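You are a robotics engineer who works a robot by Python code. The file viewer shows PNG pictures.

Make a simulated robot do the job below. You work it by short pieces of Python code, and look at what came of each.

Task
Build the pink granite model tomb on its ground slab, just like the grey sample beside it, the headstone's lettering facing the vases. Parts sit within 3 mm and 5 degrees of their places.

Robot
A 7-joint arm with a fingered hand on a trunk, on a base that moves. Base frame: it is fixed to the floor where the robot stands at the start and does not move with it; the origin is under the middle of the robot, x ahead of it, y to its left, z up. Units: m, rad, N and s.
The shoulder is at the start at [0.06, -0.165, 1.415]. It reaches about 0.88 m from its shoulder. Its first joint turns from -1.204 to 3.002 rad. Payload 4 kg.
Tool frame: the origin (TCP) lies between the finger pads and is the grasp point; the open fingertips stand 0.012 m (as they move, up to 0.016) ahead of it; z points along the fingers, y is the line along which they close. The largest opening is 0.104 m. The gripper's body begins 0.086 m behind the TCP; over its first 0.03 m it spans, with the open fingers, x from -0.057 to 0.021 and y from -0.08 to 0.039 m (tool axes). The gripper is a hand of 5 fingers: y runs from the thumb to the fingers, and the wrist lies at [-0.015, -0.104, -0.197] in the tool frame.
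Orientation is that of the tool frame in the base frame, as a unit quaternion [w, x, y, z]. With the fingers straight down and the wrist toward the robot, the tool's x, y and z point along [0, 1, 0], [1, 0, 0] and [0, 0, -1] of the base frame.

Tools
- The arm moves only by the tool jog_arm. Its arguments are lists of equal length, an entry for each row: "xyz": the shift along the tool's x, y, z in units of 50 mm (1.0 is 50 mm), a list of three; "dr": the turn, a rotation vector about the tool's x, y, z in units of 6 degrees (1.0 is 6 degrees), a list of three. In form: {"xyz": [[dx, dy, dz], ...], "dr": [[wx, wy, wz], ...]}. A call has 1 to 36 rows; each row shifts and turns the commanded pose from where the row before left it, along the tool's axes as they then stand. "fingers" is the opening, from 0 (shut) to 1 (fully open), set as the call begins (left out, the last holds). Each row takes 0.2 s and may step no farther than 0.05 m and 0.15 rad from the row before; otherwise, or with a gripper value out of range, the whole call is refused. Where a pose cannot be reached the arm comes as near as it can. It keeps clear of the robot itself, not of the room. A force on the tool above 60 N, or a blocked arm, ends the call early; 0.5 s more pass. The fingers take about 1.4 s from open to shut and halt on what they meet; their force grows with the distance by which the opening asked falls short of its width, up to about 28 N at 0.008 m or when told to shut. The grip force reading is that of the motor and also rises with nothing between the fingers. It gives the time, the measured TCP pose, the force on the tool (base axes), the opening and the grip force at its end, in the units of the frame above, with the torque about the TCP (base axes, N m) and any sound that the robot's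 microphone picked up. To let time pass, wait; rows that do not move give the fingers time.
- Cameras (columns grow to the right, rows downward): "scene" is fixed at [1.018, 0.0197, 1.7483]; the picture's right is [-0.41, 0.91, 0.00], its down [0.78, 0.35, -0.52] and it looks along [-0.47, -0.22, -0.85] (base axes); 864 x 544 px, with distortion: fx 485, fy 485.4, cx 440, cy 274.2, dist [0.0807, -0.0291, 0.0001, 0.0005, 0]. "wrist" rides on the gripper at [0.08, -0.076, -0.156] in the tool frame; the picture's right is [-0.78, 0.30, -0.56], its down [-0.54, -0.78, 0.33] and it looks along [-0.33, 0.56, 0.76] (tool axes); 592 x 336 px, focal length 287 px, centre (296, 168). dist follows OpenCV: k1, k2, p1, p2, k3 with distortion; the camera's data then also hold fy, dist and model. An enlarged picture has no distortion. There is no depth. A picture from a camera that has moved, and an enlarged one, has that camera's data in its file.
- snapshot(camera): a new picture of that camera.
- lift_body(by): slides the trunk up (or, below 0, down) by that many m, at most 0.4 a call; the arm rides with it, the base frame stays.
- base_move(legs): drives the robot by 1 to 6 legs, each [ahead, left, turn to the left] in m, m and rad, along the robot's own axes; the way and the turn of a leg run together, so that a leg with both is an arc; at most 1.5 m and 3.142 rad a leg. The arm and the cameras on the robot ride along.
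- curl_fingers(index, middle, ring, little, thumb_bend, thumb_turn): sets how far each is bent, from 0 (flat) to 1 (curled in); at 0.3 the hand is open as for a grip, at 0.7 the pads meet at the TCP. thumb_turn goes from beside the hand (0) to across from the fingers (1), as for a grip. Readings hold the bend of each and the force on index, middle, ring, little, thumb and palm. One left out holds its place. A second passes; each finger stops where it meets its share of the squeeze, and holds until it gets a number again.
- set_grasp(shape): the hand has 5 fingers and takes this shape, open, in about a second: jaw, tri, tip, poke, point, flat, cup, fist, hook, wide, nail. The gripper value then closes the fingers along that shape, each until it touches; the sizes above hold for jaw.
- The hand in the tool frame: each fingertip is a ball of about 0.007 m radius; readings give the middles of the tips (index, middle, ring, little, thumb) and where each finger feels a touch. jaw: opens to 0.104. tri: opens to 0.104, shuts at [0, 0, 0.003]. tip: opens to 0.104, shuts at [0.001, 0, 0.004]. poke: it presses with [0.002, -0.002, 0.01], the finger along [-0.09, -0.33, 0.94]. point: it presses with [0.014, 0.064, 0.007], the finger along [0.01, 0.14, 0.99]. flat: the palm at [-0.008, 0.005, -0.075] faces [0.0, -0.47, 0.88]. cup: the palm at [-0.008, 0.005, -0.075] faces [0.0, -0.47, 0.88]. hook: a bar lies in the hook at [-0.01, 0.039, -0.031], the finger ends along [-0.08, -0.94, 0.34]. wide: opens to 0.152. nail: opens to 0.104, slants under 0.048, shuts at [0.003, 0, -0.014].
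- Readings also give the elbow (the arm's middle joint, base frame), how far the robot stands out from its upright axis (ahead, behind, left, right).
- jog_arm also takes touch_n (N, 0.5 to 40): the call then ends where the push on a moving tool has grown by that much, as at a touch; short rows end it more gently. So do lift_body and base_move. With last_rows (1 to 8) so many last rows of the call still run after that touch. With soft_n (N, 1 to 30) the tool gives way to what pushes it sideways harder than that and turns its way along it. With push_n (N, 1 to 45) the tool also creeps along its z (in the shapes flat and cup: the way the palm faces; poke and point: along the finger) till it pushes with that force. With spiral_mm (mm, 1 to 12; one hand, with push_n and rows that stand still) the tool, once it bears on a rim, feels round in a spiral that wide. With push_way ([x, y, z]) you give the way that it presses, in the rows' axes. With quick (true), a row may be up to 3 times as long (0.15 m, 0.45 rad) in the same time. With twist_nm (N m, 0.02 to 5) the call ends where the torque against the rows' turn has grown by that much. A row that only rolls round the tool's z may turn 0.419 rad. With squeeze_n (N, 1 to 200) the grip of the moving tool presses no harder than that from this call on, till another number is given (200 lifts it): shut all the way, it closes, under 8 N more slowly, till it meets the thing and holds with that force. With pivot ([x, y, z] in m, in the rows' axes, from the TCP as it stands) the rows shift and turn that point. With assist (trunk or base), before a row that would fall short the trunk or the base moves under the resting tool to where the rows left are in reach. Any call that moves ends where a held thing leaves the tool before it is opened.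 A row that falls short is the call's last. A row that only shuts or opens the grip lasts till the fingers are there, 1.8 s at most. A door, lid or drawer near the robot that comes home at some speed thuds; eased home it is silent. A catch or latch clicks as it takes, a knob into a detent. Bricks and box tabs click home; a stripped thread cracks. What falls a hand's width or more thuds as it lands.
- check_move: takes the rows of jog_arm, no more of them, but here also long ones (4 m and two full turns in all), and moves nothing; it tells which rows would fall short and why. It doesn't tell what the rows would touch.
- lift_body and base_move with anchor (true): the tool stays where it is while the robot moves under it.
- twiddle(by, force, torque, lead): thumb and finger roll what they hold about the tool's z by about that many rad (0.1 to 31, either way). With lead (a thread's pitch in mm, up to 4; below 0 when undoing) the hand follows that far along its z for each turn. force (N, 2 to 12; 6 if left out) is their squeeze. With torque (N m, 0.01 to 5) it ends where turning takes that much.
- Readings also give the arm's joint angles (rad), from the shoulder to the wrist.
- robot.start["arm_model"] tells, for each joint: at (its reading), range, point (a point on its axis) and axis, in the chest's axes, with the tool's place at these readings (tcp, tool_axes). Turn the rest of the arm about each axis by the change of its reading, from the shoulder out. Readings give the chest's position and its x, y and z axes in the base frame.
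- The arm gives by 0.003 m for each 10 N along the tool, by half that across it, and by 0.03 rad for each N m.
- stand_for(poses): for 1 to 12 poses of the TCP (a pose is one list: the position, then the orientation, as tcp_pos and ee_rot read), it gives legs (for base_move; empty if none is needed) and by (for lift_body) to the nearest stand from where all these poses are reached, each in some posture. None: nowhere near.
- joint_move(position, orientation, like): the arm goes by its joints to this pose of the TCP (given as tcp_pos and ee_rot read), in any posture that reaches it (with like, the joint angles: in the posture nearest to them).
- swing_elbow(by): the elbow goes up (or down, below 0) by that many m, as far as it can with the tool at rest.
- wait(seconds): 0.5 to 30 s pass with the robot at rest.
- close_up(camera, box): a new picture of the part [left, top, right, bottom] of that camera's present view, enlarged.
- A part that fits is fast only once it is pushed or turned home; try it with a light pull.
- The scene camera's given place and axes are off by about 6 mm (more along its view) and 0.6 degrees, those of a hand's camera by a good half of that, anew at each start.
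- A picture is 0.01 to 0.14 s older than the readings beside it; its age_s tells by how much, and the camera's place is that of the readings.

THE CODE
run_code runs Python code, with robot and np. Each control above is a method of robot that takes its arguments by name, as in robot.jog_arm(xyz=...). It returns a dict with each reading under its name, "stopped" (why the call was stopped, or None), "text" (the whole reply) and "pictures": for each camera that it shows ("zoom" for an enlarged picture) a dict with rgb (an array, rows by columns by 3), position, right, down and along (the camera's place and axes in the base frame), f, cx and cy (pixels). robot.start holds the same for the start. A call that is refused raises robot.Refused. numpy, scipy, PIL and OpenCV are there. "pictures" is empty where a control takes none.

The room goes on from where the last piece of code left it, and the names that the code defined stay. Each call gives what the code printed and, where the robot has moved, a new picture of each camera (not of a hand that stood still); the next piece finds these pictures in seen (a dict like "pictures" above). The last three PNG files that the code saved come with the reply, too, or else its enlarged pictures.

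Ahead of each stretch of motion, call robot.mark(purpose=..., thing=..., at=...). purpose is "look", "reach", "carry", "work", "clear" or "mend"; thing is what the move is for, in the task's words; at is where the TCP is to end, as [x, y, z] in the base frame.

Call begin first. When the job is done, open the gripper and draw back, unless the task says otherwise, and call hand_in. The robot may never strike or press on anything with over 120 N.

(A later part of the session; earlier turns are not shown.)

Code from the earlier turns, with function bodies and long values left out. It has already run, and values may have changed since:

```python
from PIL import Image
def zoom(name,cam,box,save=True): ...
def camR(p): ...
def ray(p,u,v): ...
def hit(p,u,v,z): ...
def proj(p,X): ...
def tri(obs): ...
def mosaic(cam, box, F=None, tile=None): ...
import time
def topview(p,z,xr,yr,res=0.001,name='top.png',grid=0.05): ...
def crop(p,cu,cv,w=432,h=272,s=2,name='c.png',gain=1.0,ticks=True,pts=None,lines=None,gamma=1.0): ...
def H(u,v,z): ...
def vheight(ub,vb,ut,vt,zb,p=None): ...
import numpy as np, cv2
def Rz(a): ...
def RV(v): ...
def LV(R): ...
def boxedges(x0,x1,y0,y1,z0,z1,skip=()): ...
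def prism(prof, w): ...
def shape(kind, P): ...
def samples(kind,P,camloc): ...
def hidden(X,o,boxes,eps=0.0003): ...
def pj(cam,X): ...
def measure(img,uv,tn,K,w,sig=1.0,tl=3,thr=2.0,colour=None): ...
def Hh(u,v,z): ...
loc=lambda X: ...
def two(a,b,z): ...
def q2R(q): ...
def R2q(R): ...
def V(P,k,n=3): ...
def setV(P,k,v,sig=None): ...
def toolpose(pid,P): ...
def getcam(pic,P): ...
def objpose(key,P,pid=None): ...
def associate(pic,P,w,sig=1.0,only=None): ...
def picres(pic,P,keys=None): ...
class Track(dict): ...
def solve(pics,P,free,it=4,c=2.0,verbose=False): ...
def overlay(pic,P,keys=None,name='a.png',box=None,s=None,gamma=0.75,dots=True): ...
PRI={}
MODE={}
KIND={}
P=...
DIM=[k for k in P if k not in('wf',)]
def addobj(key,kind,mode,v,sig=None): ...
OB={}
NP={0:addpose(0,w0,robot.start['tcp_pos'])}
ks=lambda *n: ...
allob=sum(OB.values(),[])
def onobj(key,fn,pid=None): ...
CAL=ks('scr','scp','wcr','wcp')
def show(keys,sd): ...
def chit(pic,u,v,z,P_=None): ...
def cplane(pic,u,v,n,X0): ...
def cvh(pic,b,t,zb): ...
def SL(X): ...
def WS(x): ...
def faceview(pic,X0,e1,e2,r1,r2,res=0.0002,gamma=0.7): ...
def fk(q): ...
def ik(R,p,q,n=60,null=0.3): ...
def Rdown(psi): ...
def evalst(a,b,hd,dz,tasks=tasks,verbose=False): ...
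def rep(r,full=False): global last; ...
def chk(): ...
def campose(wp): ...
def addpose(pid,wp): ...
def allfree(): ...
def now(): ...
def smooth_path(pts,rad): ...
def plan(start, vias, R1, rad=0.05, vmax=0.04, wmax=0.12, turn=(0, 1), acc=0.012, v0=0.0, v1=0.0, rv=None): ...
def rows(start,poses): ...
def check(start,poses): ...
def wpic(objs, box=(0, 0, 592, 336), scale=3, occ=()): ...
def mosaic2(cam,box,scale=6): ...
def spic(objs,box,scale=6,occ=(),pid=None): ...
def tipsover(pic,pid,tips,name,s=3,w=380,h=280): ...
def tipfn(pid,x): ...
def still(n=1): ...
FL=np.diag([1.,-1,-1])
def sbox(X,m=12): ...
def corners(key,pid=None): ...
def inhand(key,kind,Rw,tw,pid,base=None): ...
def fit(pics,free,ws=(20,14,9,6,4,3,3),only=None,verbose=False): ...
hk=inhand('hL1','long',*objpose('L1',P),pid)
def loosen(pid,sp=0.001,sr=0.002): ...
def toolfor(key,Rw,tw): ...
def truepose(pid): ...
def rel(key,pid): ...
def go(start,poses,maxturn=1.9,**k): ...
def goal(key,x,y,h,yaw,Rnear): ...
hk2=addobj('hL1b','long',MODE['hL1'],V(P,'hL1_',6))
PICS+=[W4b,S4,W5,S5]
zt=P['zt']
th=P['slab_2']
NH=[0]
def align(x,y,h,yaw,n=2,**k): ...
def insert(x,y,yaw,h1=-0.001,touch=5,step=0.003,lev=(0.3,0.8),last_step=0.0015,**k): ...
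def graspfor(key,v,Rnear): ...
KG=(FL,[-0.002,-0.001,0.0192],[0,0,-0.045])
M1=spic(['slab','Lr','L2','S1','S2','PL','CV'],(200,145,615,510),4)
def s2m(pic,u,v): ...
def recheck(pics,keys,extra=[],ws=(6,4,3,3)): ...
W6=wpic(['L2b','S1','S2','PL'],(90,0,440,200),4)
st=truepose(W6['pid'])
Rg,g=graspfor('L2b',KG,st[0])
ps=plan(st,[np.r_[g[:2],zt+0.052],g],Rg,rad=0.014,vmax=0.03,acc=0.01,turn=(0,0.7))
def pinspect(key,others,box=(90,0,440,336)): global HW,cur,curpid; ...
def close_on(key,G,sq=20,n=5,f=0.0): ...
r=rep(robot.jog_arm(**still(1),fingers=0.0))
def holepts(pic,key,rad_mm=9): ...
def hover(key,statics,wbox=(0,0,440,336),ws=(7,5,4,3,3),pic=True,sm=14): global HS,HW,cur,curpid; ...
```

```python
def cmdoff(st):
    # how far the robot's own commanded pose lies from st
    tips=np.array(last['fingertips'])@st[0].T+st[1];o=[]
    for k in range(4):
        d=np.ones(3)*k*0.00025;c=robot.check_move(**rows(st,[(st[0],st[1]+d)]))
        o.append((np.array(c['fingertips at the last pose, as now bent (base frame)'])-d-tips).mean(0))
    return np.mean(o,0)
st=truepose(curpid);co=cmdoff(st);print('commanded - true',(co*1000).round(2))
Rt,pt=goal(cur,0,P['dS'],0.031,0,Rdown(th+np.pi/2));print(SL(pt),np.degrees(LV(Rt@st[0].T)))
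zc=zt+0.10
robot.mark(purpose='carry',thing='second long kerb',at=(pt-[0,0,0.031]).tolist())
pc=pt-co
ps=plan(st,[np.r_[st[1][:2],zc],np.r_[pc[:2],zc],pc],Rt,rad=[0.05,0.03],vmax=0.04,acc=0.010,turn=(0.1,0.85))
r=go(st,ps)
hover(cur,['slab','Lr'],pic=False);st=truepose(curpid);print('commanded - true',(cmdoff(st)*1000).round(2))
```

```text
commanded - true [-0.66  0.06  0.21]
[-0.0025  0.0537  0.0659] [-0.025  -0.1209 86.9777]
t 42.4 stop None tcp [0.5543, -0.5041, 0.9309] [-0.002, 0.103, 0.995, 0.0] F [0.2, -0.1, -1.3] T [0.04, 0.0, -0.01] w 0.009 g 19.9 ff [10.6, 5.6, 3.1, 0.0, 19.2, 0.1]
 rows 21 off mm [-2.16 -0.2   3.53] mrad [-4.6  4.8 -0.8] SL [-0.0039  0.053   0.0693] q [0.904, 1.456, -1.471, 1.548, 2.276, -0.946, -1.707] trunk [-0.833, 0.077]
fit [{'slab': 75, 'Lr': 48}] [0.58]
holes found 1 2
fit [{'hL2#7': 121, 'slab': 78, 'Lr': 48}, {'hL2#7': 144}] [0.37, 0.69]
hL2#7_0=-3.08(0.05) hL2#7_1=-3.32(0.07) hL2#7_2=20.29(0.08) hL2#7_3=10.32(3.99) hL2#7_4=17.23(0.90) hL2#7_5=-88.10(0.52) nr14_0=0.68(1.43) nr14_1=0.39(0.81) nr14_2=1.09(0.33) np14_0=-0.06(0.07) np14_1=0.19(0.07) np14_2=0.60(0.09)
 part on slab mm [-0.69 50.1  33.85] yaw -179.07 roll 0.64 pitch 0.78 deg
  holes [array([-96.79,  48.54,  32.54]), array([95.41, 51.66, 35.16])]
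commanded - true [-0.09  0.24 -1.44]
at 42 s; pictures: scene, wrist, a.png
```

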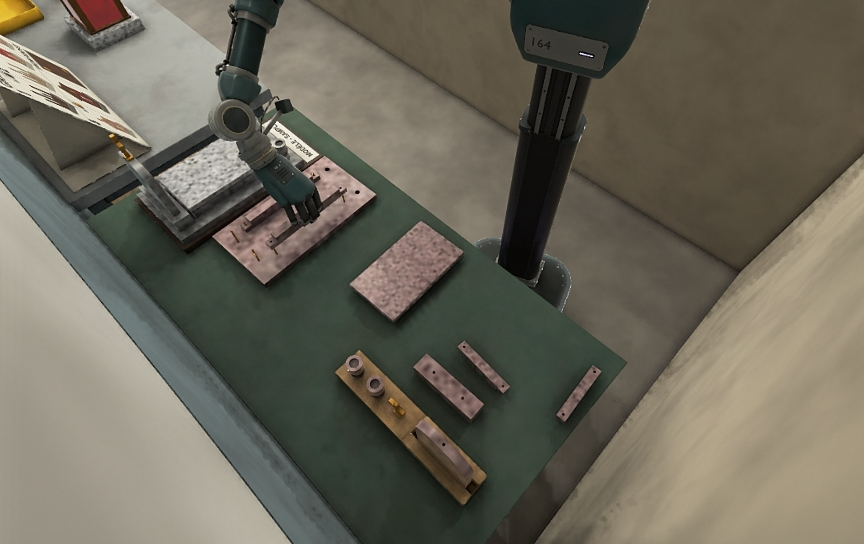

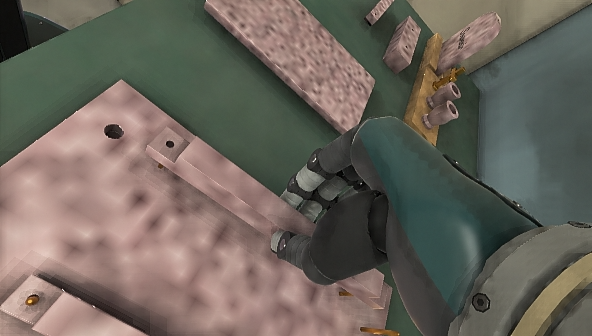

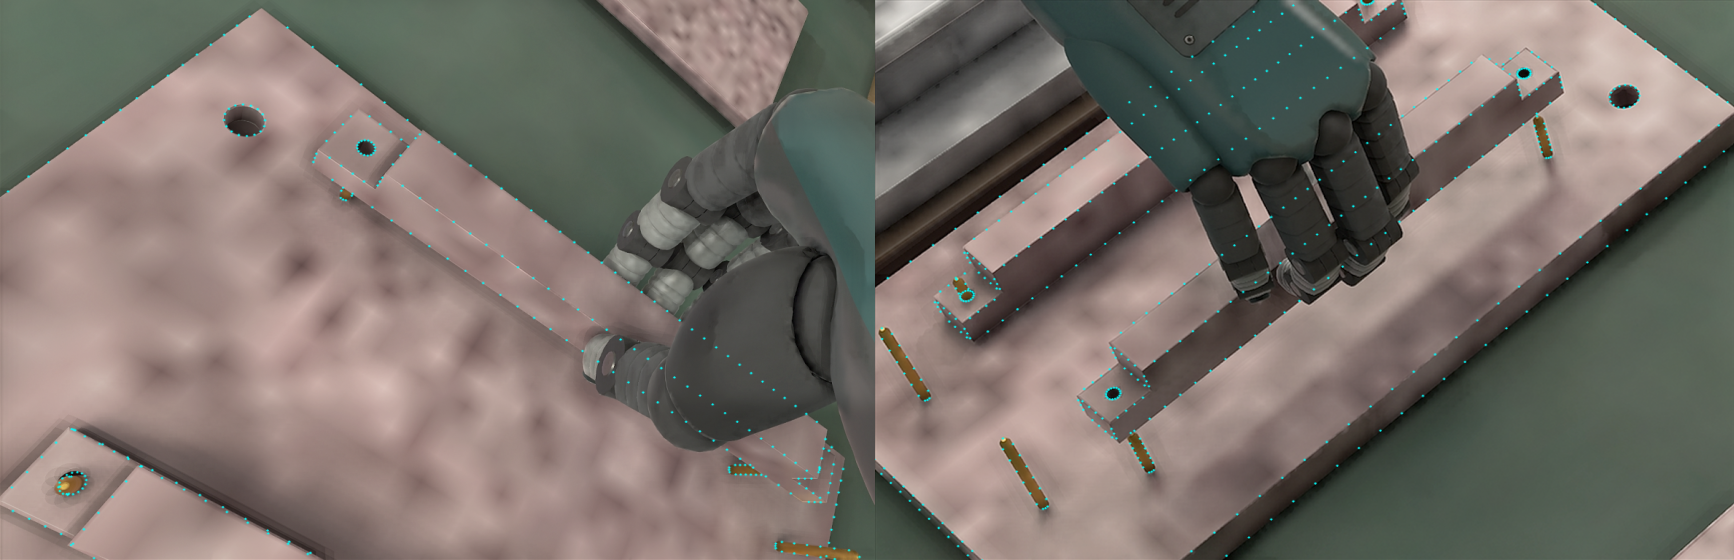

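```python
HOV=[(HW,HS,cur)]
align(0,P['dS'],0.0245,0,3)
hover(cur,['slab','Lr','CV'],pic=False);HOV.append((HW,HS,cur))
```

```text
step mm [ 1.21  0.44 -9.27] deg [ 0.85  0.55 -0.93]
t 43.5 stop None tcp [0.5557, -0.5056, 0.9199] [-0.004, 0.113, 0.994, 0.005] F [-1.0, 1.0, -2.8] T [0.01, 0.01, 0.03] w 0.0091 g 20.2 ff [10.9, 5.8, 3.0, 0.0, 19.5, 0.1]
 rows 3 off mm [ 0.04  0.23 -1.43] mrad [-1.1 -3.3 -6.5] SL [-0.003   0.0541  0.0592] q [0.939, 1.433, -1.541, 1.513, 2.318, -0.923, -1.731] trunk [-0.833, 0.077]
fit [{'slab': 79, 'Lr': 45, 'CV': 106}] [0.57]
holes found 1 2
fit [{'hL2#8': 121, 'slab': 78, 'Lr': 43, 'CV': 106}, {'hL2#8': 142}] [0.47, 0.6]
hL2#8_0=-3.01(0.05) hL2#8_1=-3.39(0.07) hL2#8_2=20.19(0.07) hL2#8_3=12.36(3.96) hL2#8_4=17.76(0.87) hL2#8_5=-91.32(0.52) nr15_0=-1.28(0.75) nr15_1=1.24(0.69) nr15_2=0.92(0.33) np15_0=0.72(0.06) np15_1=-0.87(0.04) np15_2=0.44(0.08)
 part on slab mm [ 0.89 50.54 23.63] yaw 179.50 roll 0.21 pitch 0.19 deg
  holes [array([-95.22,  51.38,  23.31]), array([97.01, 49.7 , 23.95])]
at 43 s; pictures: scene, wrist, a.png
```

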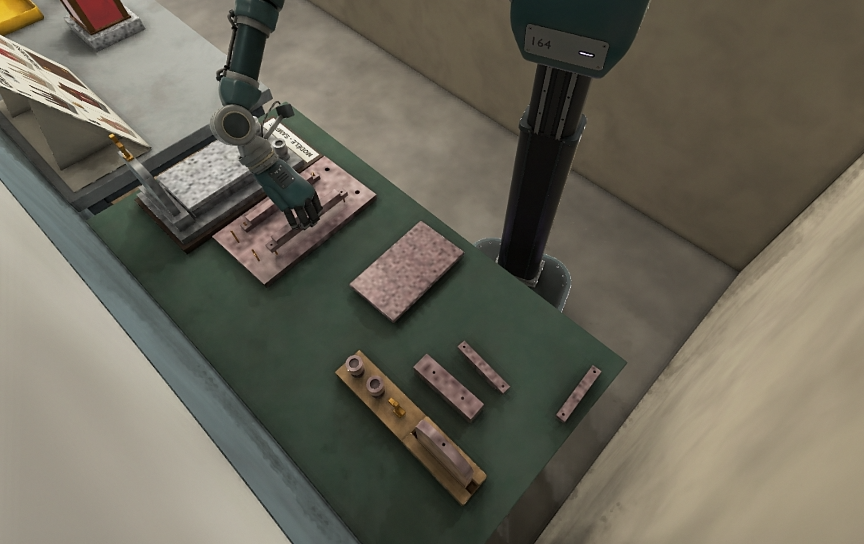

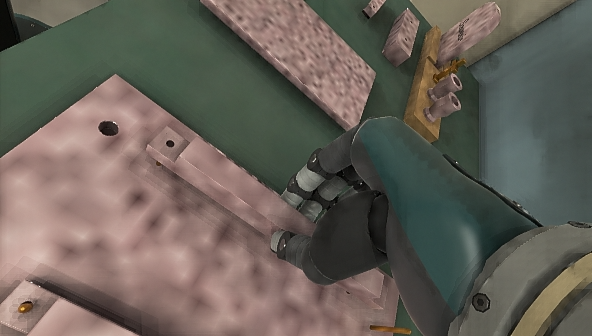

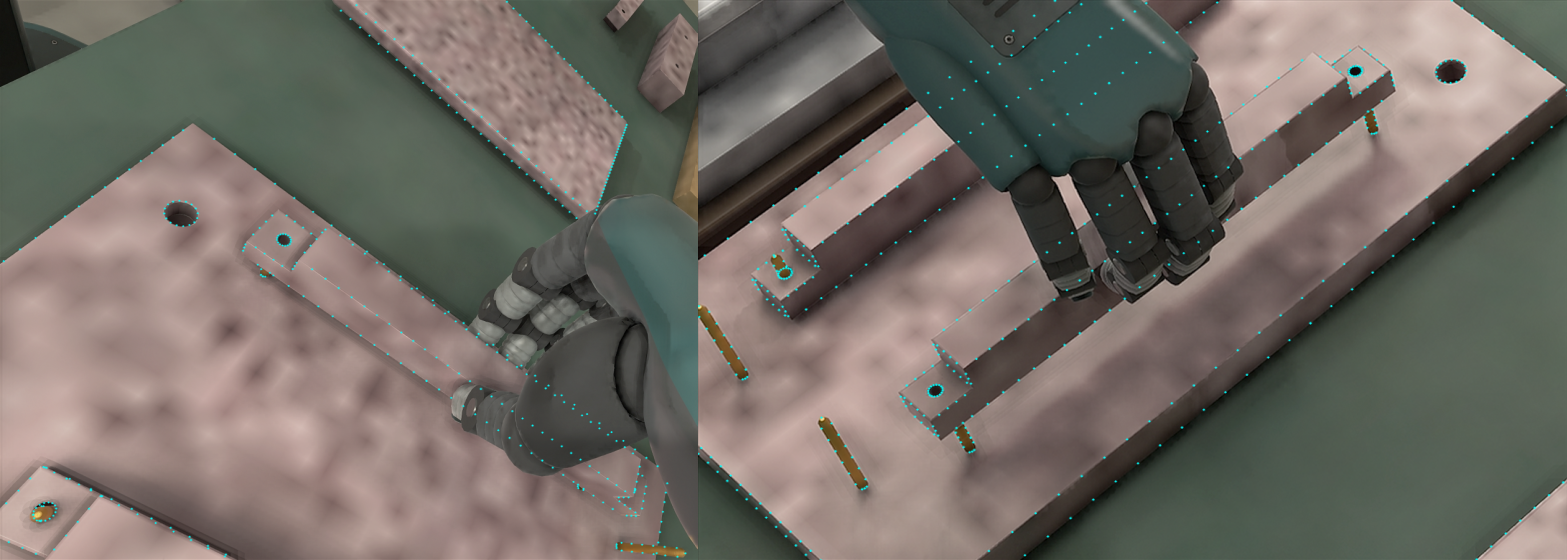

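```python
r=insert(0,P['dS'],0)
hover(cur,['slab','CV'],pic=False);HOV.append((HW,HS,cur))
```

```text
t 45.9 stop None tcp [0.5557, -0.5051, 0.8967] [-0.008, 0.108, 0.994, 0.01] F [1.7, -0.8, 2.3] T [-0.06, 0.02, -0.07] w 0.0091 g 20.2 ff [12.9, 4.7, 2.0, 0.0, 20.3, 0.0]
 rows 11 off mm [-0.23  0.85  0.35] mrad [ 5.7 -0.6  3.8] SL [-0.0034  0.0547  0.0353] q [0.895, 1.386, -1.543, 1.454, 2.353, -0.913, -1.796] trunk [-0.833, 0.077]
fit [{'slab': 62, 'CV': 96}] [0.55]
holes found 0 1
fit [{'hL2#9': 111, 'slab': 63, 'CV': 96}, {'hL2#9': 128}] [0.53, 0.66]
hL2#9_0=-2.74(0.05) hL2#9_1=-3.88(0.09) hL2#9_2=19.87(0.09) hL2#9_3=8.62(4.30) hL2#9_4=19.18(1.02) hL2#9_5=-94.81(0.60) nr16_0=-0.87(0.79) nr16_1=0.93(0.77) nr16_2=-0.46(0.45) np16_0=0.41(0.06) np16_1=0.19(0.06) np16_2=0.76(0.10)
 part on slab mm [-0.39 51.69  0.41] yaw 179.99 roll -0.47 pitch -0.03 deg
  holes [array([-96.51,  51.72,   0.46]), array([95.73, 51.67,  0.36])]
at 46 s; pictures: scene, wrist, a.png
```

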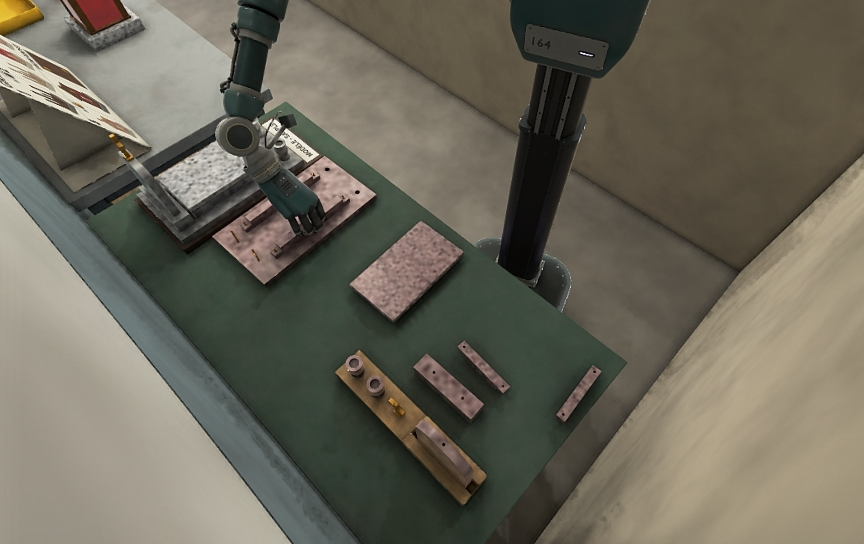

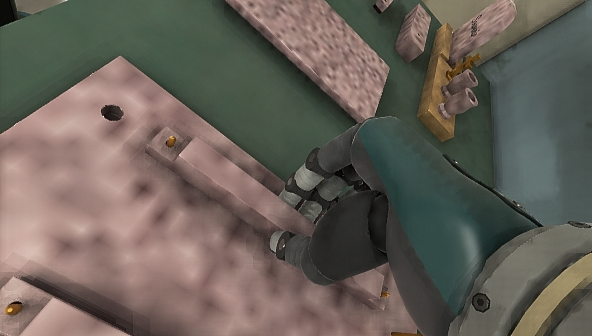

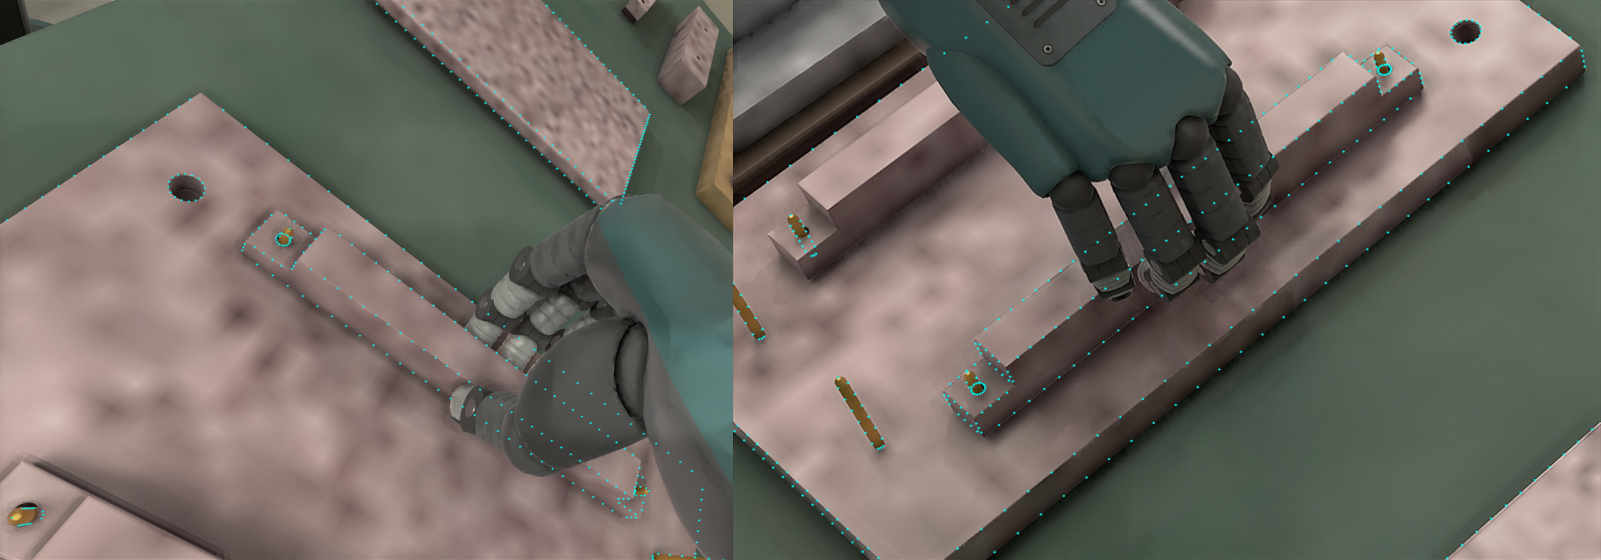

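```python
OB['Ll']=addobj('Ll','long',('on','slab'),[0,P['dS'],0,0,0,0])
def release(thing,f=0.42):
    st=truepose(curpid);robot.mark(purpose='clear',thing=thing,at=(st[1]+[0,0,0.05]).tolist())
    rep(robot.jog_arm(**still(1),fingers=f));return st
def travel(st,Rg,pre,zc,rad=(0.05,0.06),turn=(0.08,0.9),vmax=0.045,acc=0.012,**k):
    co=cmdoff(st);pc=pre-co
    ps=plan(st,[np.r_[st[1][:2],zc],np.r_[pc[:2],zc],pc],Rg,rad=list(rad),vmax=vmax,acc=acc,turn=turn)
    r=go(st,ps,**k);print(' elbow',SL(r['elbow']));return r
SG=(FL,[-0.002,-0.002,0.0185],[0,0,-0.04])
Rg,g=graspfor('S1',SG,Rdown(th));print(SL(g))
st=release('second long kerb',0.38)
robot.mark(purpose='reach',thing='first short kerb',at=g.tolist())
travel(st,Rg,g+[0,0,0.04],zt+0.105)
r=rep(robot.set_grasp(shape='tri'));print(r['fingertips'],r['bend'])
```

```text
[0.0007 0.541  0.0185]
t 48.2 stop None tcp [0.5561, -0.5053, 0.8969] [-0.007, 0.108, 0.994, 0.01] F [-0.6, 0.1, 0.6] T [0.04, 0.0, -0.01] w 0.0391 g 0.1 ff [0.0, 0.0, 0.0, 0.0, 0.1, 0.1]
t 52.8 stop None tcp [0.7093, -0.0421, 0.9173] [0.002, 0.827, 0.562, 0.001] F [0.3, 0.0, -0.2] T [0.0, -0.03, 0.02] w 0.0398 g 0.1 ff [0.0, 0.0, 0.0, 0.0, 0.0, 0.1]
 rows 21 off mm [ 0.27  2.7  -2.28] mrad [-4.2 -5.8 -1.9] SL [0.0005 0.5434 0.0575] q [0.908, 0.171, -1.412, 1.51, 0.267, -1.616, 1.655] trunk [-0.834, 0.076]
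 elbow [-0.1145  0.2159  0.2727]
t 53.7 stop None tcp [0.7092, -0.0423, 0.9175] [0.003, 0.826, 0.563, 0.002] F [1.0, -0.5, -0.1] T [0.0, 0.03, 0.01] w 0.0974 g 0.1 ff [0.1, 0.1, 0.1, 0.1, 0.0, 0.0]
[[0.008, 0.0546, 0.0036], [-0.0093, 0.0576, 0.0038], [-0.0249, -0.0071, -0.0523], [-0.0371, -0.0091, -0.0563], [0.0001, -0.0584, 0.0017]] [0.32, 0.31, 0.93, 0.92, 0.34, 0.97]
at 54 s; pictures: scene, wrist
```

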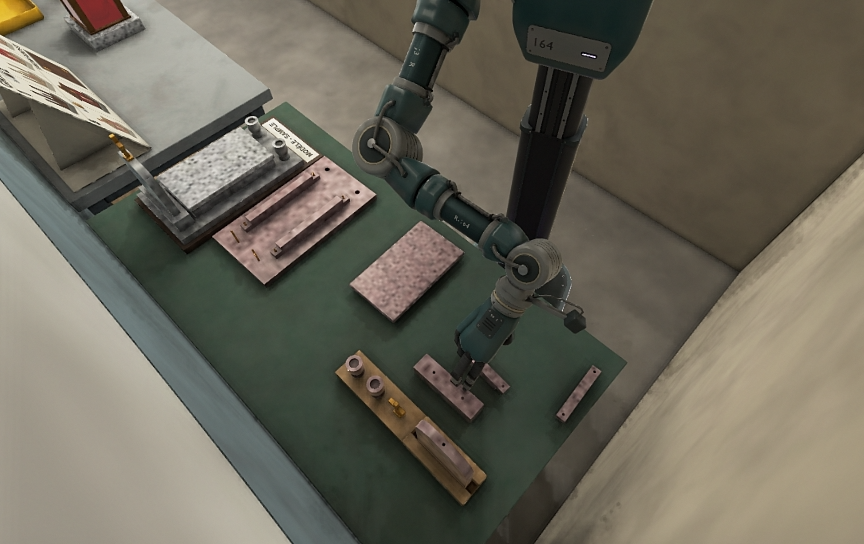

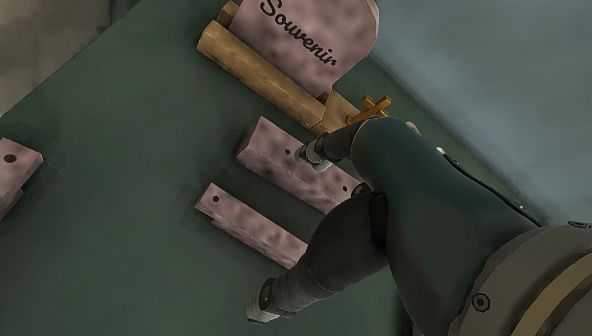

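```python
pinspect('S1',['S2','PL'],box=(0,0,440,336));W7=HW
extra=[]
for a,b,k in HOV: PICS+=[a,b];extra+=[k+'_%d'%i for i in range(6)]
PICS+=[W6,W7,M1];M1['objs']=['slab','Lr','L2b','S1','S2','PL','CV']
EX=hk+hk2+extra+OB['L2b']+['Lr_0','Lr_1','Lr_5']
for k in('hL1_','hL1b_'):
    for i in range(6): PRI.pop(k+str(i),None)
t0=time.time()
for _ in range(2):
    for p in PICS: associate(p,P,3)
    sd=solve(PICS,P,list(dict.fromkeys(allfree()+EX)),3,2,True)
show(DIM,sd);show(CAL,sd);show(allob+OB['Lr'],sd);print(time.time()-t0)
for a,b,k in HOV: rel(k,a['pid'])
zt=P['zt'];th=P['slab_2']
```

```text
fit [{'S1': 97, 'S2': 40, 'PL': 114}] [0.28]
part in tool [-4.07 -3.38 57.68] np [ 1.03 -0.64 -0.03]
res [(1088, 0.21), (556, 0.24), (494, 0.31), (473, 0.3), (525, 0.27), (4, 0.55), (449, 0.24), (110, 0.48), (246, 0.34), (143, 0.3), (245, 0.4), (142, 0.5), (348, 0.38), (143, 0.41), (270, 0.39), (129, 0.66), (429, 0.31), (251, 0.25), (1087, 0.18)]
res [(1094, 0.21), (558, 0.24), (494, 0.3), (472, 0.3), (523, 0.26), (4, 0.55), (449, 0.25), (108, 0.5), (245, 0.33), (143, 0.29), (247, 0.37), (140, 0.55), (348, 0.32), (146, 0.4), (270, 0.37), (128, 0.63), (427, 0.3), (251, 0.24), (1087, 0.17)]
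zt=860.41(0.64) sL=319.98(0.09) sW=179.90(0.06) sH=15.81(0.09) vx=-135.35(0.05) vy=52.06(0.04) vr=5.80(0.02) kx=0.07(0.04) dL=96.12(0.03) dS=51.06(0.03) ph=21.63(0.14) ph2=41.60(0.16) px=131.22(0.07) dP=35.04(0.03) pr=1.85(0.01) lL=210.25(0.09) lL2=173.43(0.08) kw=18.02(0.02) kh=23.81(0.05) km=11.85(0.05) hr=2.46(0.01) shL=120.18(0.11) shL2=83.40(0.19) pL=139.89(0.12) pW=35.86(0.06) pH=29.60(0.06) hr2=2.73(0.04) cL=216.07(0.19) cW=126.07(0.17) cz=9.56(0.18) cH=20.29(0.13)
scr0=-2.12(0.45) scr1=-16.08(0.47) scr2=-3.06(1.06) scp0=2.44(0.67) scp1=0.26(0.72) scp2=1.12(0.76) wcr0=4.39(0.81) wcr1=-5.66(0.68) wcr2=-3.92(0.96) wcp0=2.81(0.31) wcp1=-7.00(0.28) wcp2=-9.45(0.60)
slab_0=541.25(0.31) slab_1=-557.52(0.26) slab_2=-309.06(1.08) L1_0=591.51(0.27) L1_1=-395.03(0.26) L1_2=-230.87(1.12) L2_0=550.68(0.51) L2_1=2.92(0.30) L2_2=1350.06(1.26) S1_0=703.93(0.47) S1_1=-43.57(0.33) S1_2=1158.00(1.23) S2_0=678.73(0.63) S2_1=130.78(0.34) S2_2=-289.14(1.22) PL_0=765.43(0.44) PL_1=-88.00(0.36) PL_2=1249.94(1.22) CV_0=566.76(0.32) CV_1=-267.72(0.28) CV_2=-303.07(1.47) Lr_0=-0.44(0.07) Lr_1=-50.73(0.08) Lr_2=0.00(0.00) Lr_3=0.00(0.00) Lr_4=0.00(0.00) Lr_5=-1.24(0.93)
31.856573343276978
 part on slab mm [-0.75 50.12 33.71] yaw -179.09 roll 0.59 pitch 0.76 deg
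  holes [array([-96.84,  48.59,  32.43]), array([95.35, 51.65, 35.  ])]
 part on slab mm [ 0.78 50.52 23.44] yaw 179.48 roll 0.14 pitch 0.17 deg
  holes [array([-95.33,  51.4 ,  23.15]), array([96.89, 49.65, 23.72])]
 part on slab mm [-0.41 51.71  0.24] yaw 179.99 roll -0.55 pitch -0.02 deg
  holes [array([-96.52,  51.73,   0.28]), array([95.71, 51.68,  0.2 ])]
at 57 s; pictures: a.png
```

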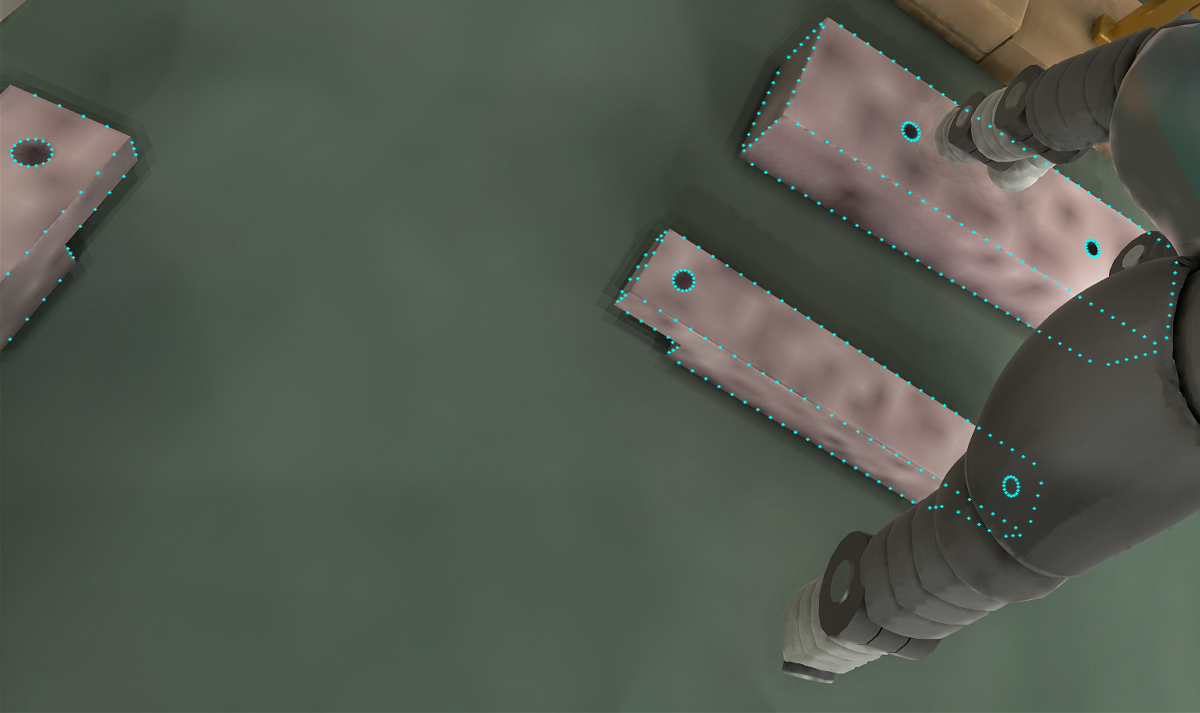

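```python
SG=(FL,[-0.0005,-0.001,0.0175],[0,0,0.0])
st=truepose(curpid);Rg,g=graspfor('S1',SG,st[0])
robot.mark(purpose='reach',thing='first short kerb',at=g.tolist())
us=[0.04,0.14,0.32,0.58,0.85,1.0];rv=LV(Rg@st[0].T)
ps=[(RV(rv*min(1,u*2.5))@st[0],np.r_[st[1][:2]+(g-st[1])[:2]*min(1,u*2.5),st[1][2]+(g[2]-st[1][2])*u]) for u in us]
r=go(st,ps,fingers=0.34);print(r['fingertips'])
pinspect('S1',['S2','PL'],box=(0,0,440,336))
```

```text
t 58.5 stop None tcp [0.7053, -0.0442, 0.8775] [0.001, 0.836, 0.548, -0.001] F [-0.5, 0.2, -0.7] T [0.01, 0.01, 0.0] w 0.0337 g 0.1 ff [0.1, 0.0, 0.1, 0.0, 0.0, 0.0]
 rows 6 off mm [0.39 0.61 0.14] mrad [-2.2  2.   3.9] SL [-0.0001  0.5402  0.0176] q [0.85, 0.152, -1.426, 1.422, 0.22, -1.555, 1.689] trunk [-0.834, 0.076]
[[0.0098, 0.024, 0.0036], [-0.0088, 0.0242, 0.0037], [-0.0246, -0.0076, -0.0564], [-0.0352, -0.0071, -0.0618], [-0.0001, -0.0236, 0.0032]]
fit [{'S1': 83, 'S2': 9, 'PL': 73}] [0.28]
part in tool [-0.39 -0.98 17.41] np [-0.43 -0.65 -0.24]
at 58 s; pictures: scene, wrist, a.png
```

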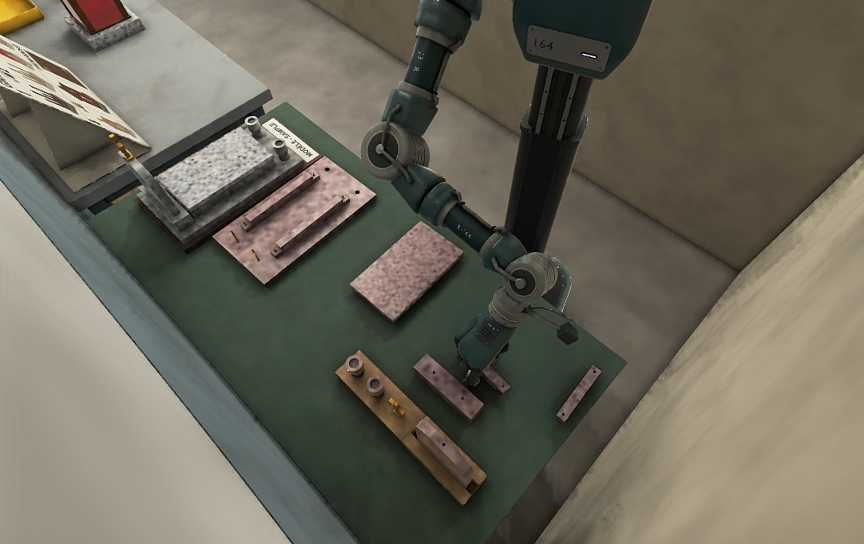

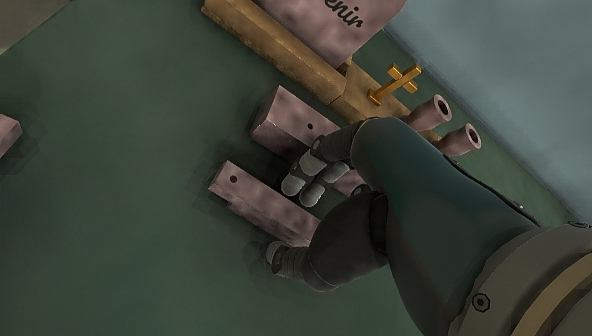

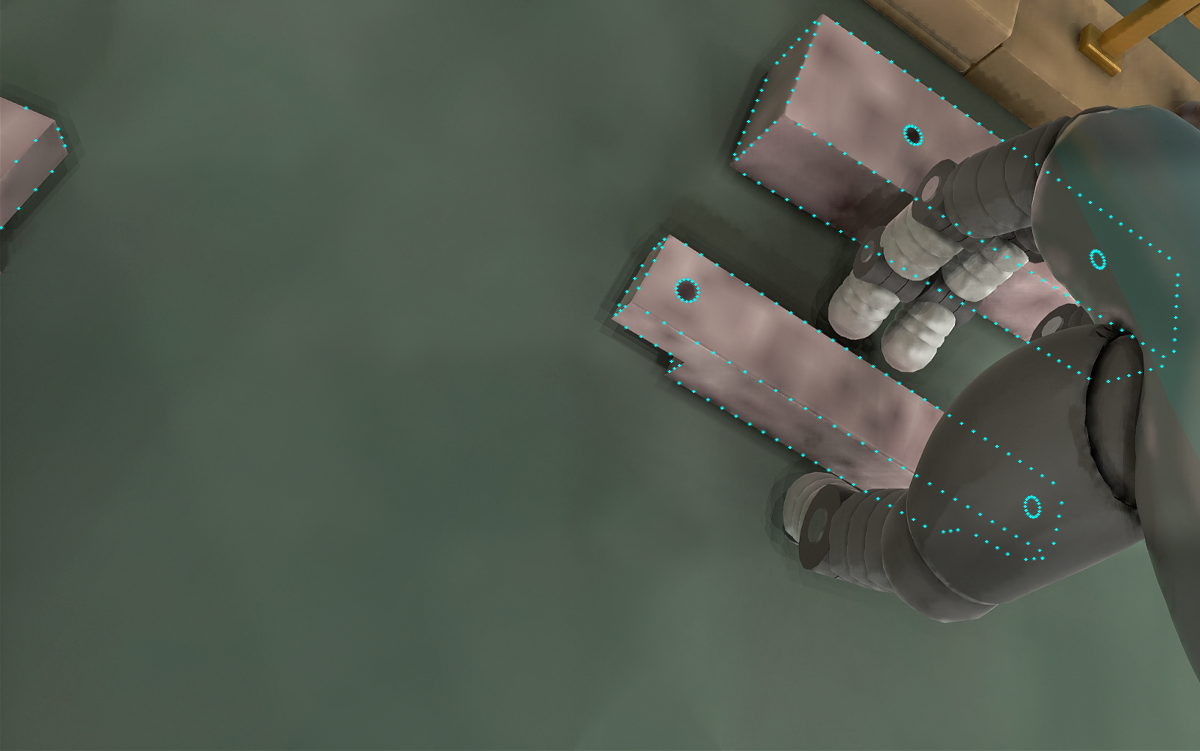

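```python
def shut(sq,f=0.0):
    r=rep(robot.jog_arm(**still(1),fingers=f,squeeze_n=sq));print(r.get('touch'),r['fingertips']);return r
shut(18)
addobj('hS1','short',('hand',FL),SG[1]+SG[2])
hover('hS1',['S2','PL'],pic=False)
```

```text
t 60.2 stop None tcp [0.7045, -0.045, 0.8771] [0.001, 0.836, 0.548, -0.001] F [0.4, -0.7, -0.6] T [0.0, 0.01, -0.02] w 0.013 g 18.4 ff [8.3, 8.7, 0.0, 0.1, 17.0, 0.1]
[[0.008, 0.0102, 0.0034], [-0.0078, 0.0092, 0.0048], None, None, [0.0001, -0.0095, 0.003]] [[0.0084, 0.0145, 0.0045], [-0.0083, 0.0143, 0.0033], [-0.0251, -0.0069, -0.061], [-0.0358, -0.0076, -0.0657], [0.0001, -0.0133, 0.0033]]
fit [{'S2': 9, 'PL': 76}] [0.38]
holes found 1 1
fit [{'hS1#10': 76, 'S2': 9, 'PL': 74}, {'hS1#10': 54}] [0.24, 0.22]
hS1#10_0=-0.15(0.14) hS1#10_1=0.16(0.17) hS1#10_2=16.55(0.28) hS1#10_3=34.35(5.35) hS1#10_4=-0.14(5.29) hS1#10_5=-13.09(2.85) nr19_0=0.83(1.53) nr19_1=0.69(1.74) nr19_2=0.03(1.01) np19_0=-0.58(0.10) np19_1=0.05(0.09) np19_2=-1.02(0.17)
 part on slab mm [ -0.65 538.68 -15.46] yaw 83.44 roll 1.97 pitch 0.18 deg
  holes [array([  5.18, 589.41, -15.61]), array([ -6.48, 487.95, -15.3 ])]
at 60 s; pictures: scene, wrist, a.png
```

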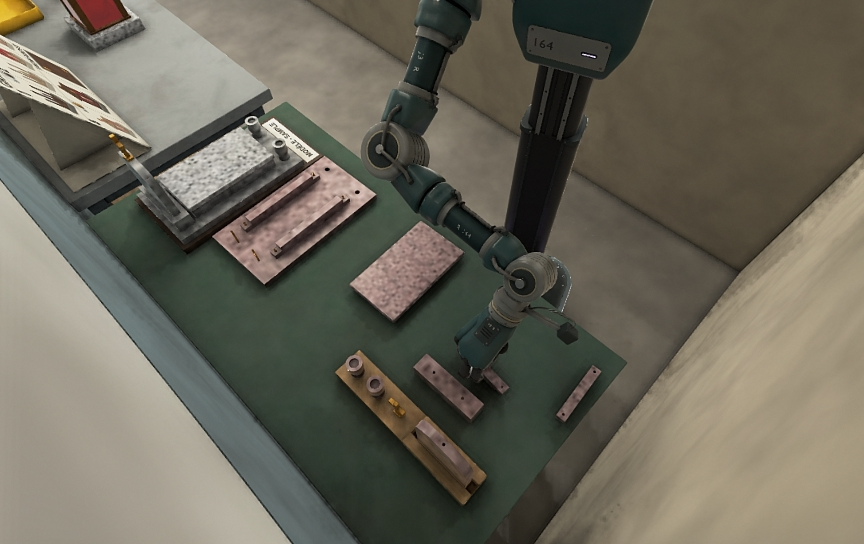

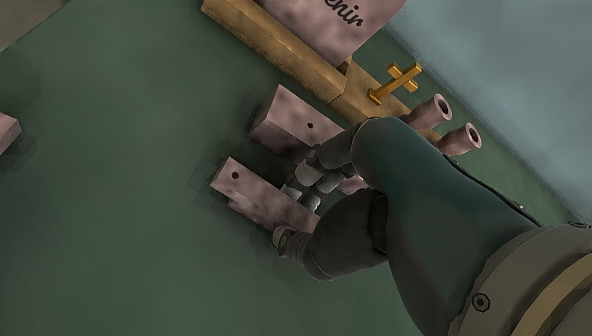

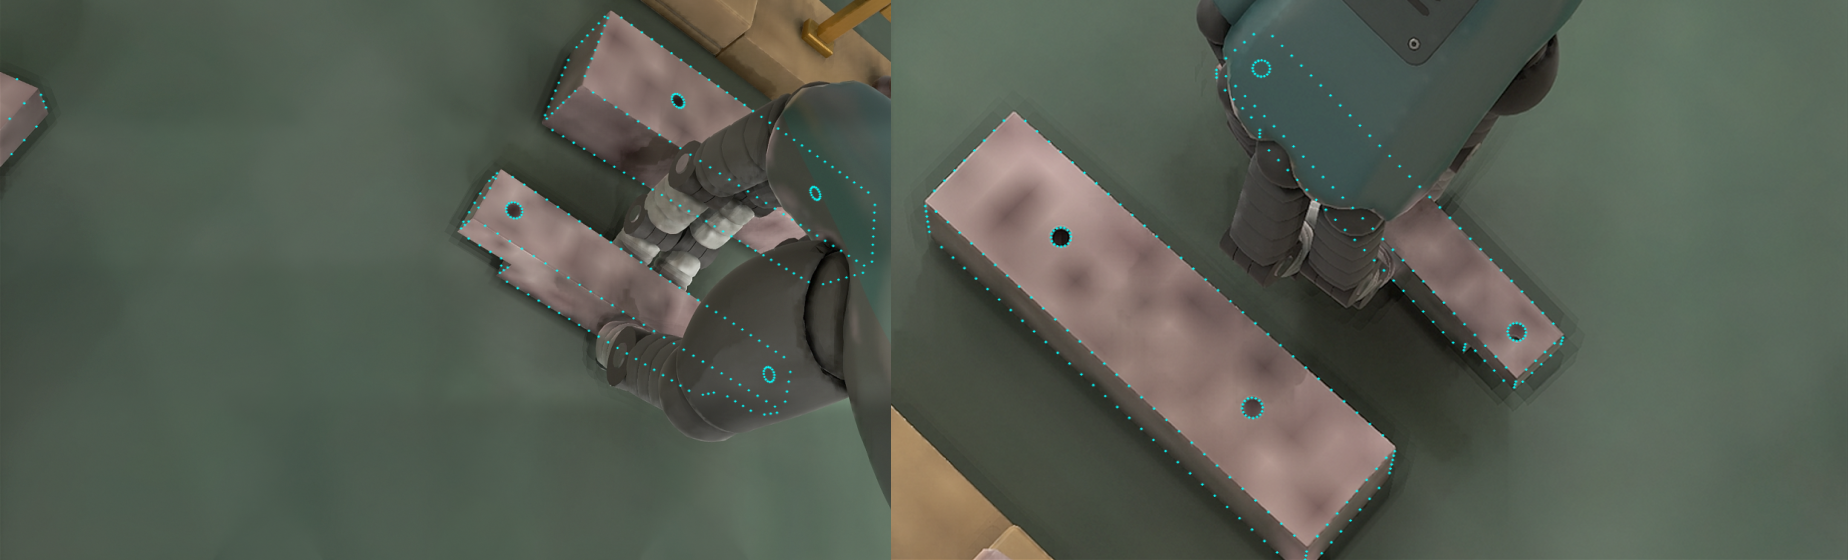

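```python
setV(P,'Ll_',[-0.0004,0.0517,0,0,0,0])
def carry(x,y,h,yaw,Rnear,zc,thing,rad=(0.05,0.03),turn=(0.1,0.85),vmax=0.04,acc=0.010,hend=0,**k):
    st=truepose(curpid);Rt,pt=goal(cur,x,y,h,yaw,Rnear);print('to',SL(pt),np.degrees(LV(Rt@st[0].T)))
    robot.mark(purpose='carry',thing=thing,at=(pt-[0,0,h-hend]).tolist())
    return travel(st,Rt,pt,zc,rad=rad,turn=turn,vmax=vmax,acc=acc,**k)
carry(P['dL']+0.0005,0.0005,0.029,np.pi/2,Rdown(th),zt+0.10,'first short kerb')
hover(cur,['slab','Lr','Ll'],wbox=(0,0,440,336))
```

```text
to [0.0959 0.0006 0.0613] [-0.5431 -1.9071  6.5598]
t 64.5 stop None tcp [0.6322, -0.585, 0.9208] [0.01, 0.806, 0.592, 0.007] F [-1.0, -0.5, -0.7] T [0.0, -0.01, -0.02] w 0.0125 g 17.6 ff [7.8, 8.3, 0.1, 0.0, 16.1, 0.0]
 rows 20 off mm [-1.84 -1.74 -1.68] mrad [ 3.2  7.9 -7.1] SL [ 0.0942 -0.0003  0.0597] q [0.648, 1.477, -1.274, 1.71, 0.602, -0.513, 1.182] trunk [-0.834, 0.076]
 elbow [-0.2476 -0.1394  0.4404]
fit [{'slab': 60, 'Lr': 15, 'Ll': 66}] [0.41]
holes found 1 1
fit [{'hS1#11': 81, 'slab': 60, 'Lr': 15, 'Ll': 66}, {'hS1#11': 92}] [0.34, 0.38]
hS1#11_0=0.12(0.11) hS1#11_1=-0.00(0.13) hS1#11_2=16.55(0.23) hS1#11_3=37.43(4.56) hS1#11_4=-7.22(3.49) hS1#11_5=-2.18(1.70) nr20_0=-1.54(1.19) nr20_1=-0.13(1.21) nr20_2=-1.61(0.66) np20_0=0.48(0.10) np20_1=0.61(0.07) np20_2=1.45(0.14)
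 part on slab mm [94.93  0.54 28.76] yaw 90.13 roll 0.63 pitch -0.35 deg
  holes [array([94.82, 51.61, 29.08]), array([ 95.05, -50.52,  28.44])]
at 65 s; pictures: scene, wrist, a.png, b.png
```

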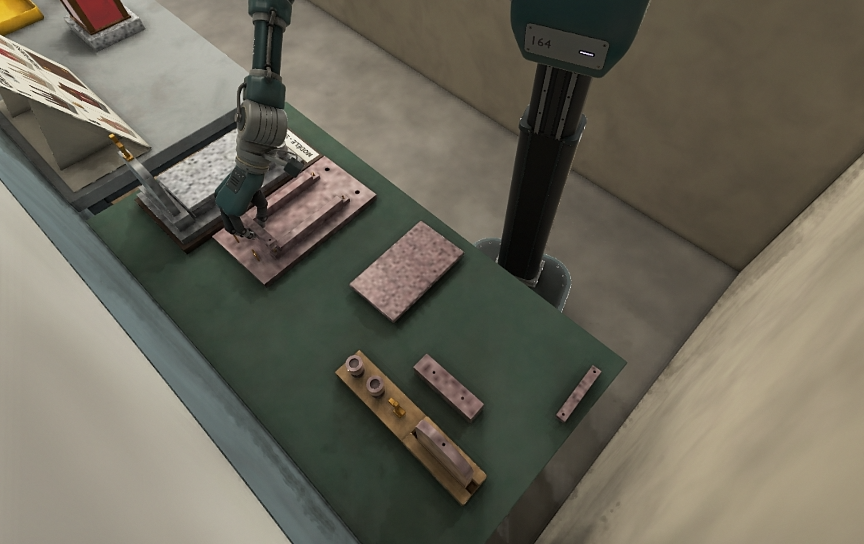

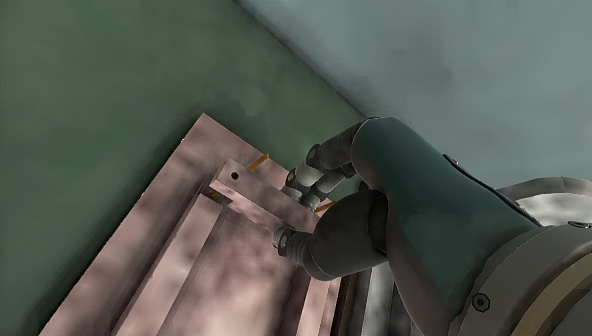

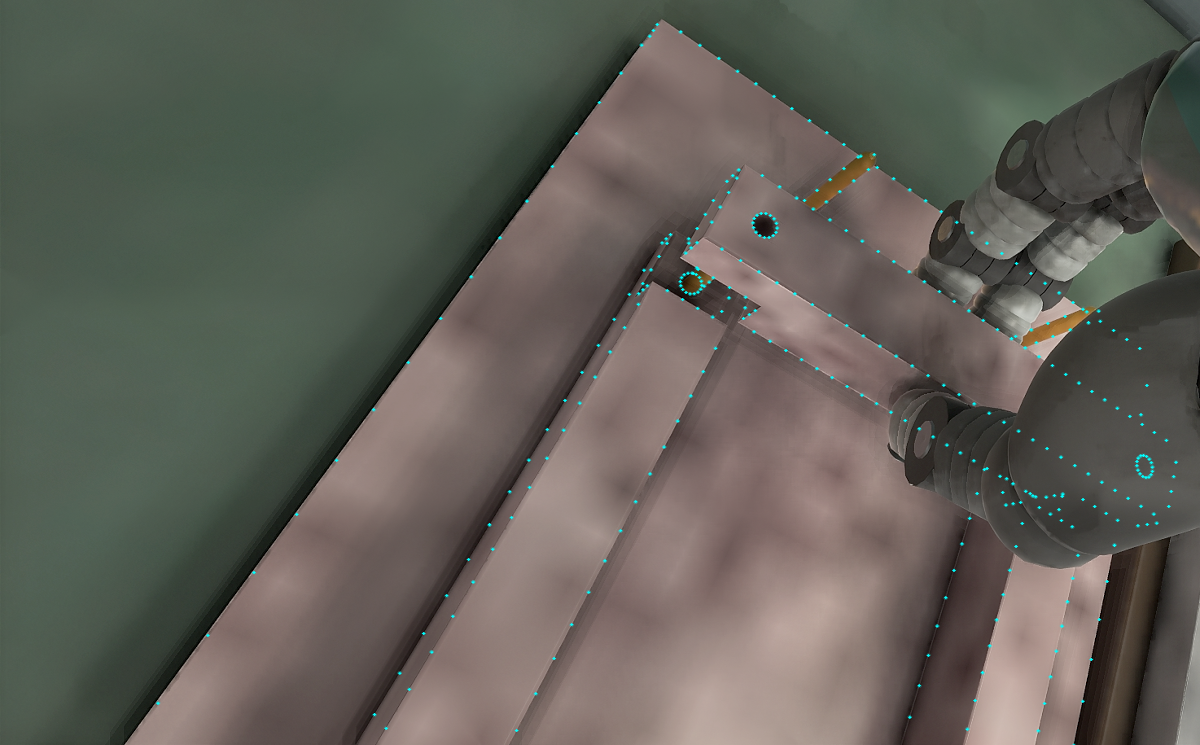

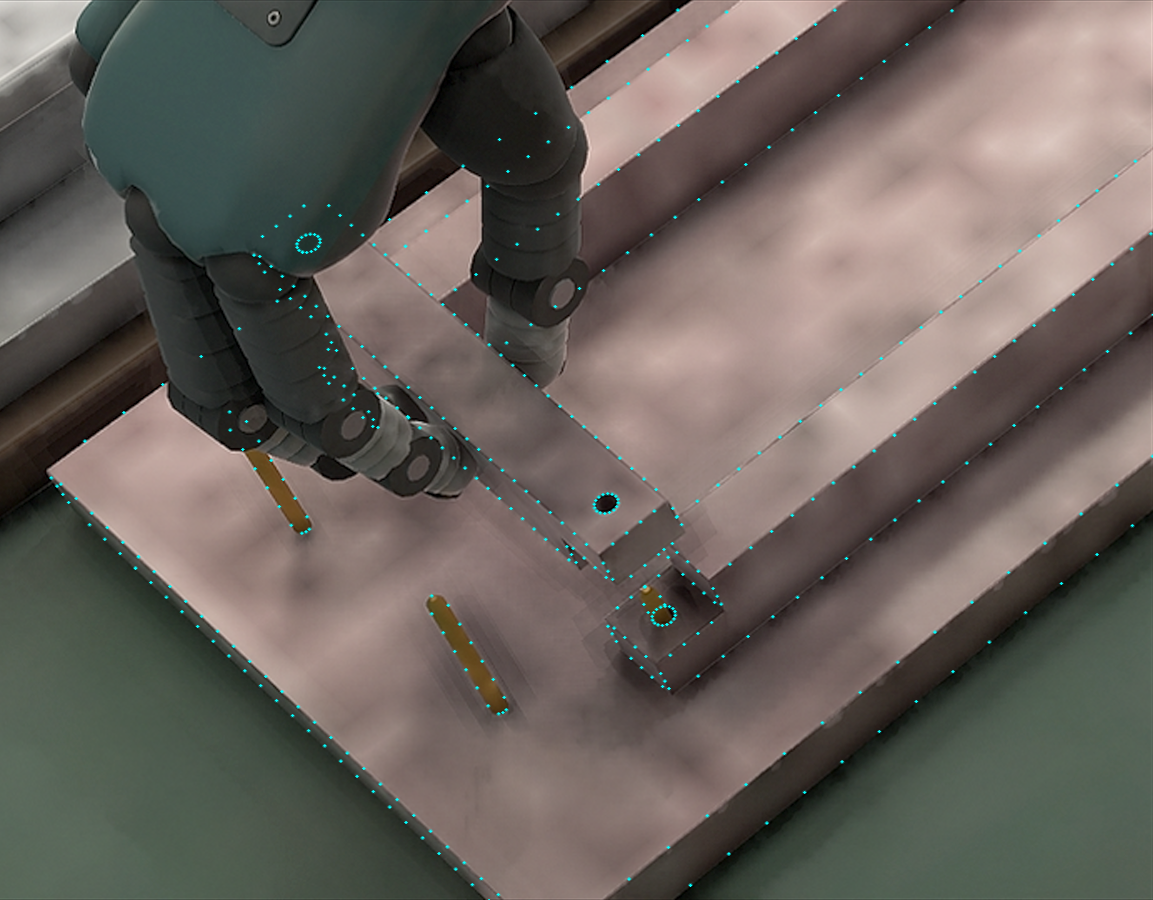

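```python
def partpath(way,yaw):
    # way: list of (x,y,h,tilt about the slab's x, tilt about its y) for the held part; gives tool poses
    st=truepose(curpid);Rs=objpose('slab',P)[0];out=[]
    k=min((0,np.pi),key=lambda k:np.linalg.norm(LV(toolfor(cur,Rs@Rz(yaw+k),np.zeros(3))[0]@st[0].T)))
    for x,y,h,tx,ty in way: out.append(toolfor(cur,Rs@RV([tx,ty,0])@Rz(yaw+k),WS([x,y,P['sH']+h])))
    return st,out
x0=P['dL']+0.0005
st,ps=partpath([(x0,0.0002,0.0265,-0.012,0),(x0,-0.0001,0.0215,-0.026,0),(x0,-0.0002,0.0165,-0.035,0)],np.pi/2)
go(st,ps,maxturn=0.1)
hover(cur,['slab','Lr','Ll'],pic=False)
```

```text
t 65.5 stop None tcp [0.6347, -0.586, 0.9091] [0.028, 0.805, 0.593, -0.005] F [0.2, -0.1, -0.5] T [-0.03, 0.03, 0.01] w 0.0125 g 17.5 ff [7.8, 8.3, 0.0, 0.0, 16.1, 0.1]
 rows 3 off mm [ 1.48  1.02 -1.6 ] mrad [ 1.6 -7.   7.3] SL [0.0971 0.0018 0.0472] q [0.627, 1.443, -1.271, 1.696, 0.501, -0.541, 1.243] trunk [-0.834, 0.076]
fit [{'slab': 70, 'Lr': 14, 'Ll': 60}] [0.56]
holes found 1 1
fit [{'hS1#12': 81, 'slab': 67, 'Lr': 14, 'Ll': 60}, {'hS1#12': 89}] [0.44, 0.58]
hS1#12_0=0.11(0.11) hS1#12_1=0.08(0.14) hS1#12_2=16.80(0.23) hS1#12_3=37.55(4.85) hS1#12_4=-8.52(3.57) hS1#12_5=-2.00(1.81) nr21_0=-2.93(1.08) nr21_1=0.73(1.22) nr21_2=-2.28(0.63) np21_0=-0.45(0.10) np21_1=-0.96(0.07) np21_2=1.45(0.13)
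 part on slab mm [97.79  0.16 16.1 ] yaw 90.29 roll -0.36 pitch 1.90 deg
  holes [array([97.53, 51.2 , 14.41]), array([ 98.04, -50.87,  17.79])]
at 66 s; pictures: scene, wrist, a.png
```

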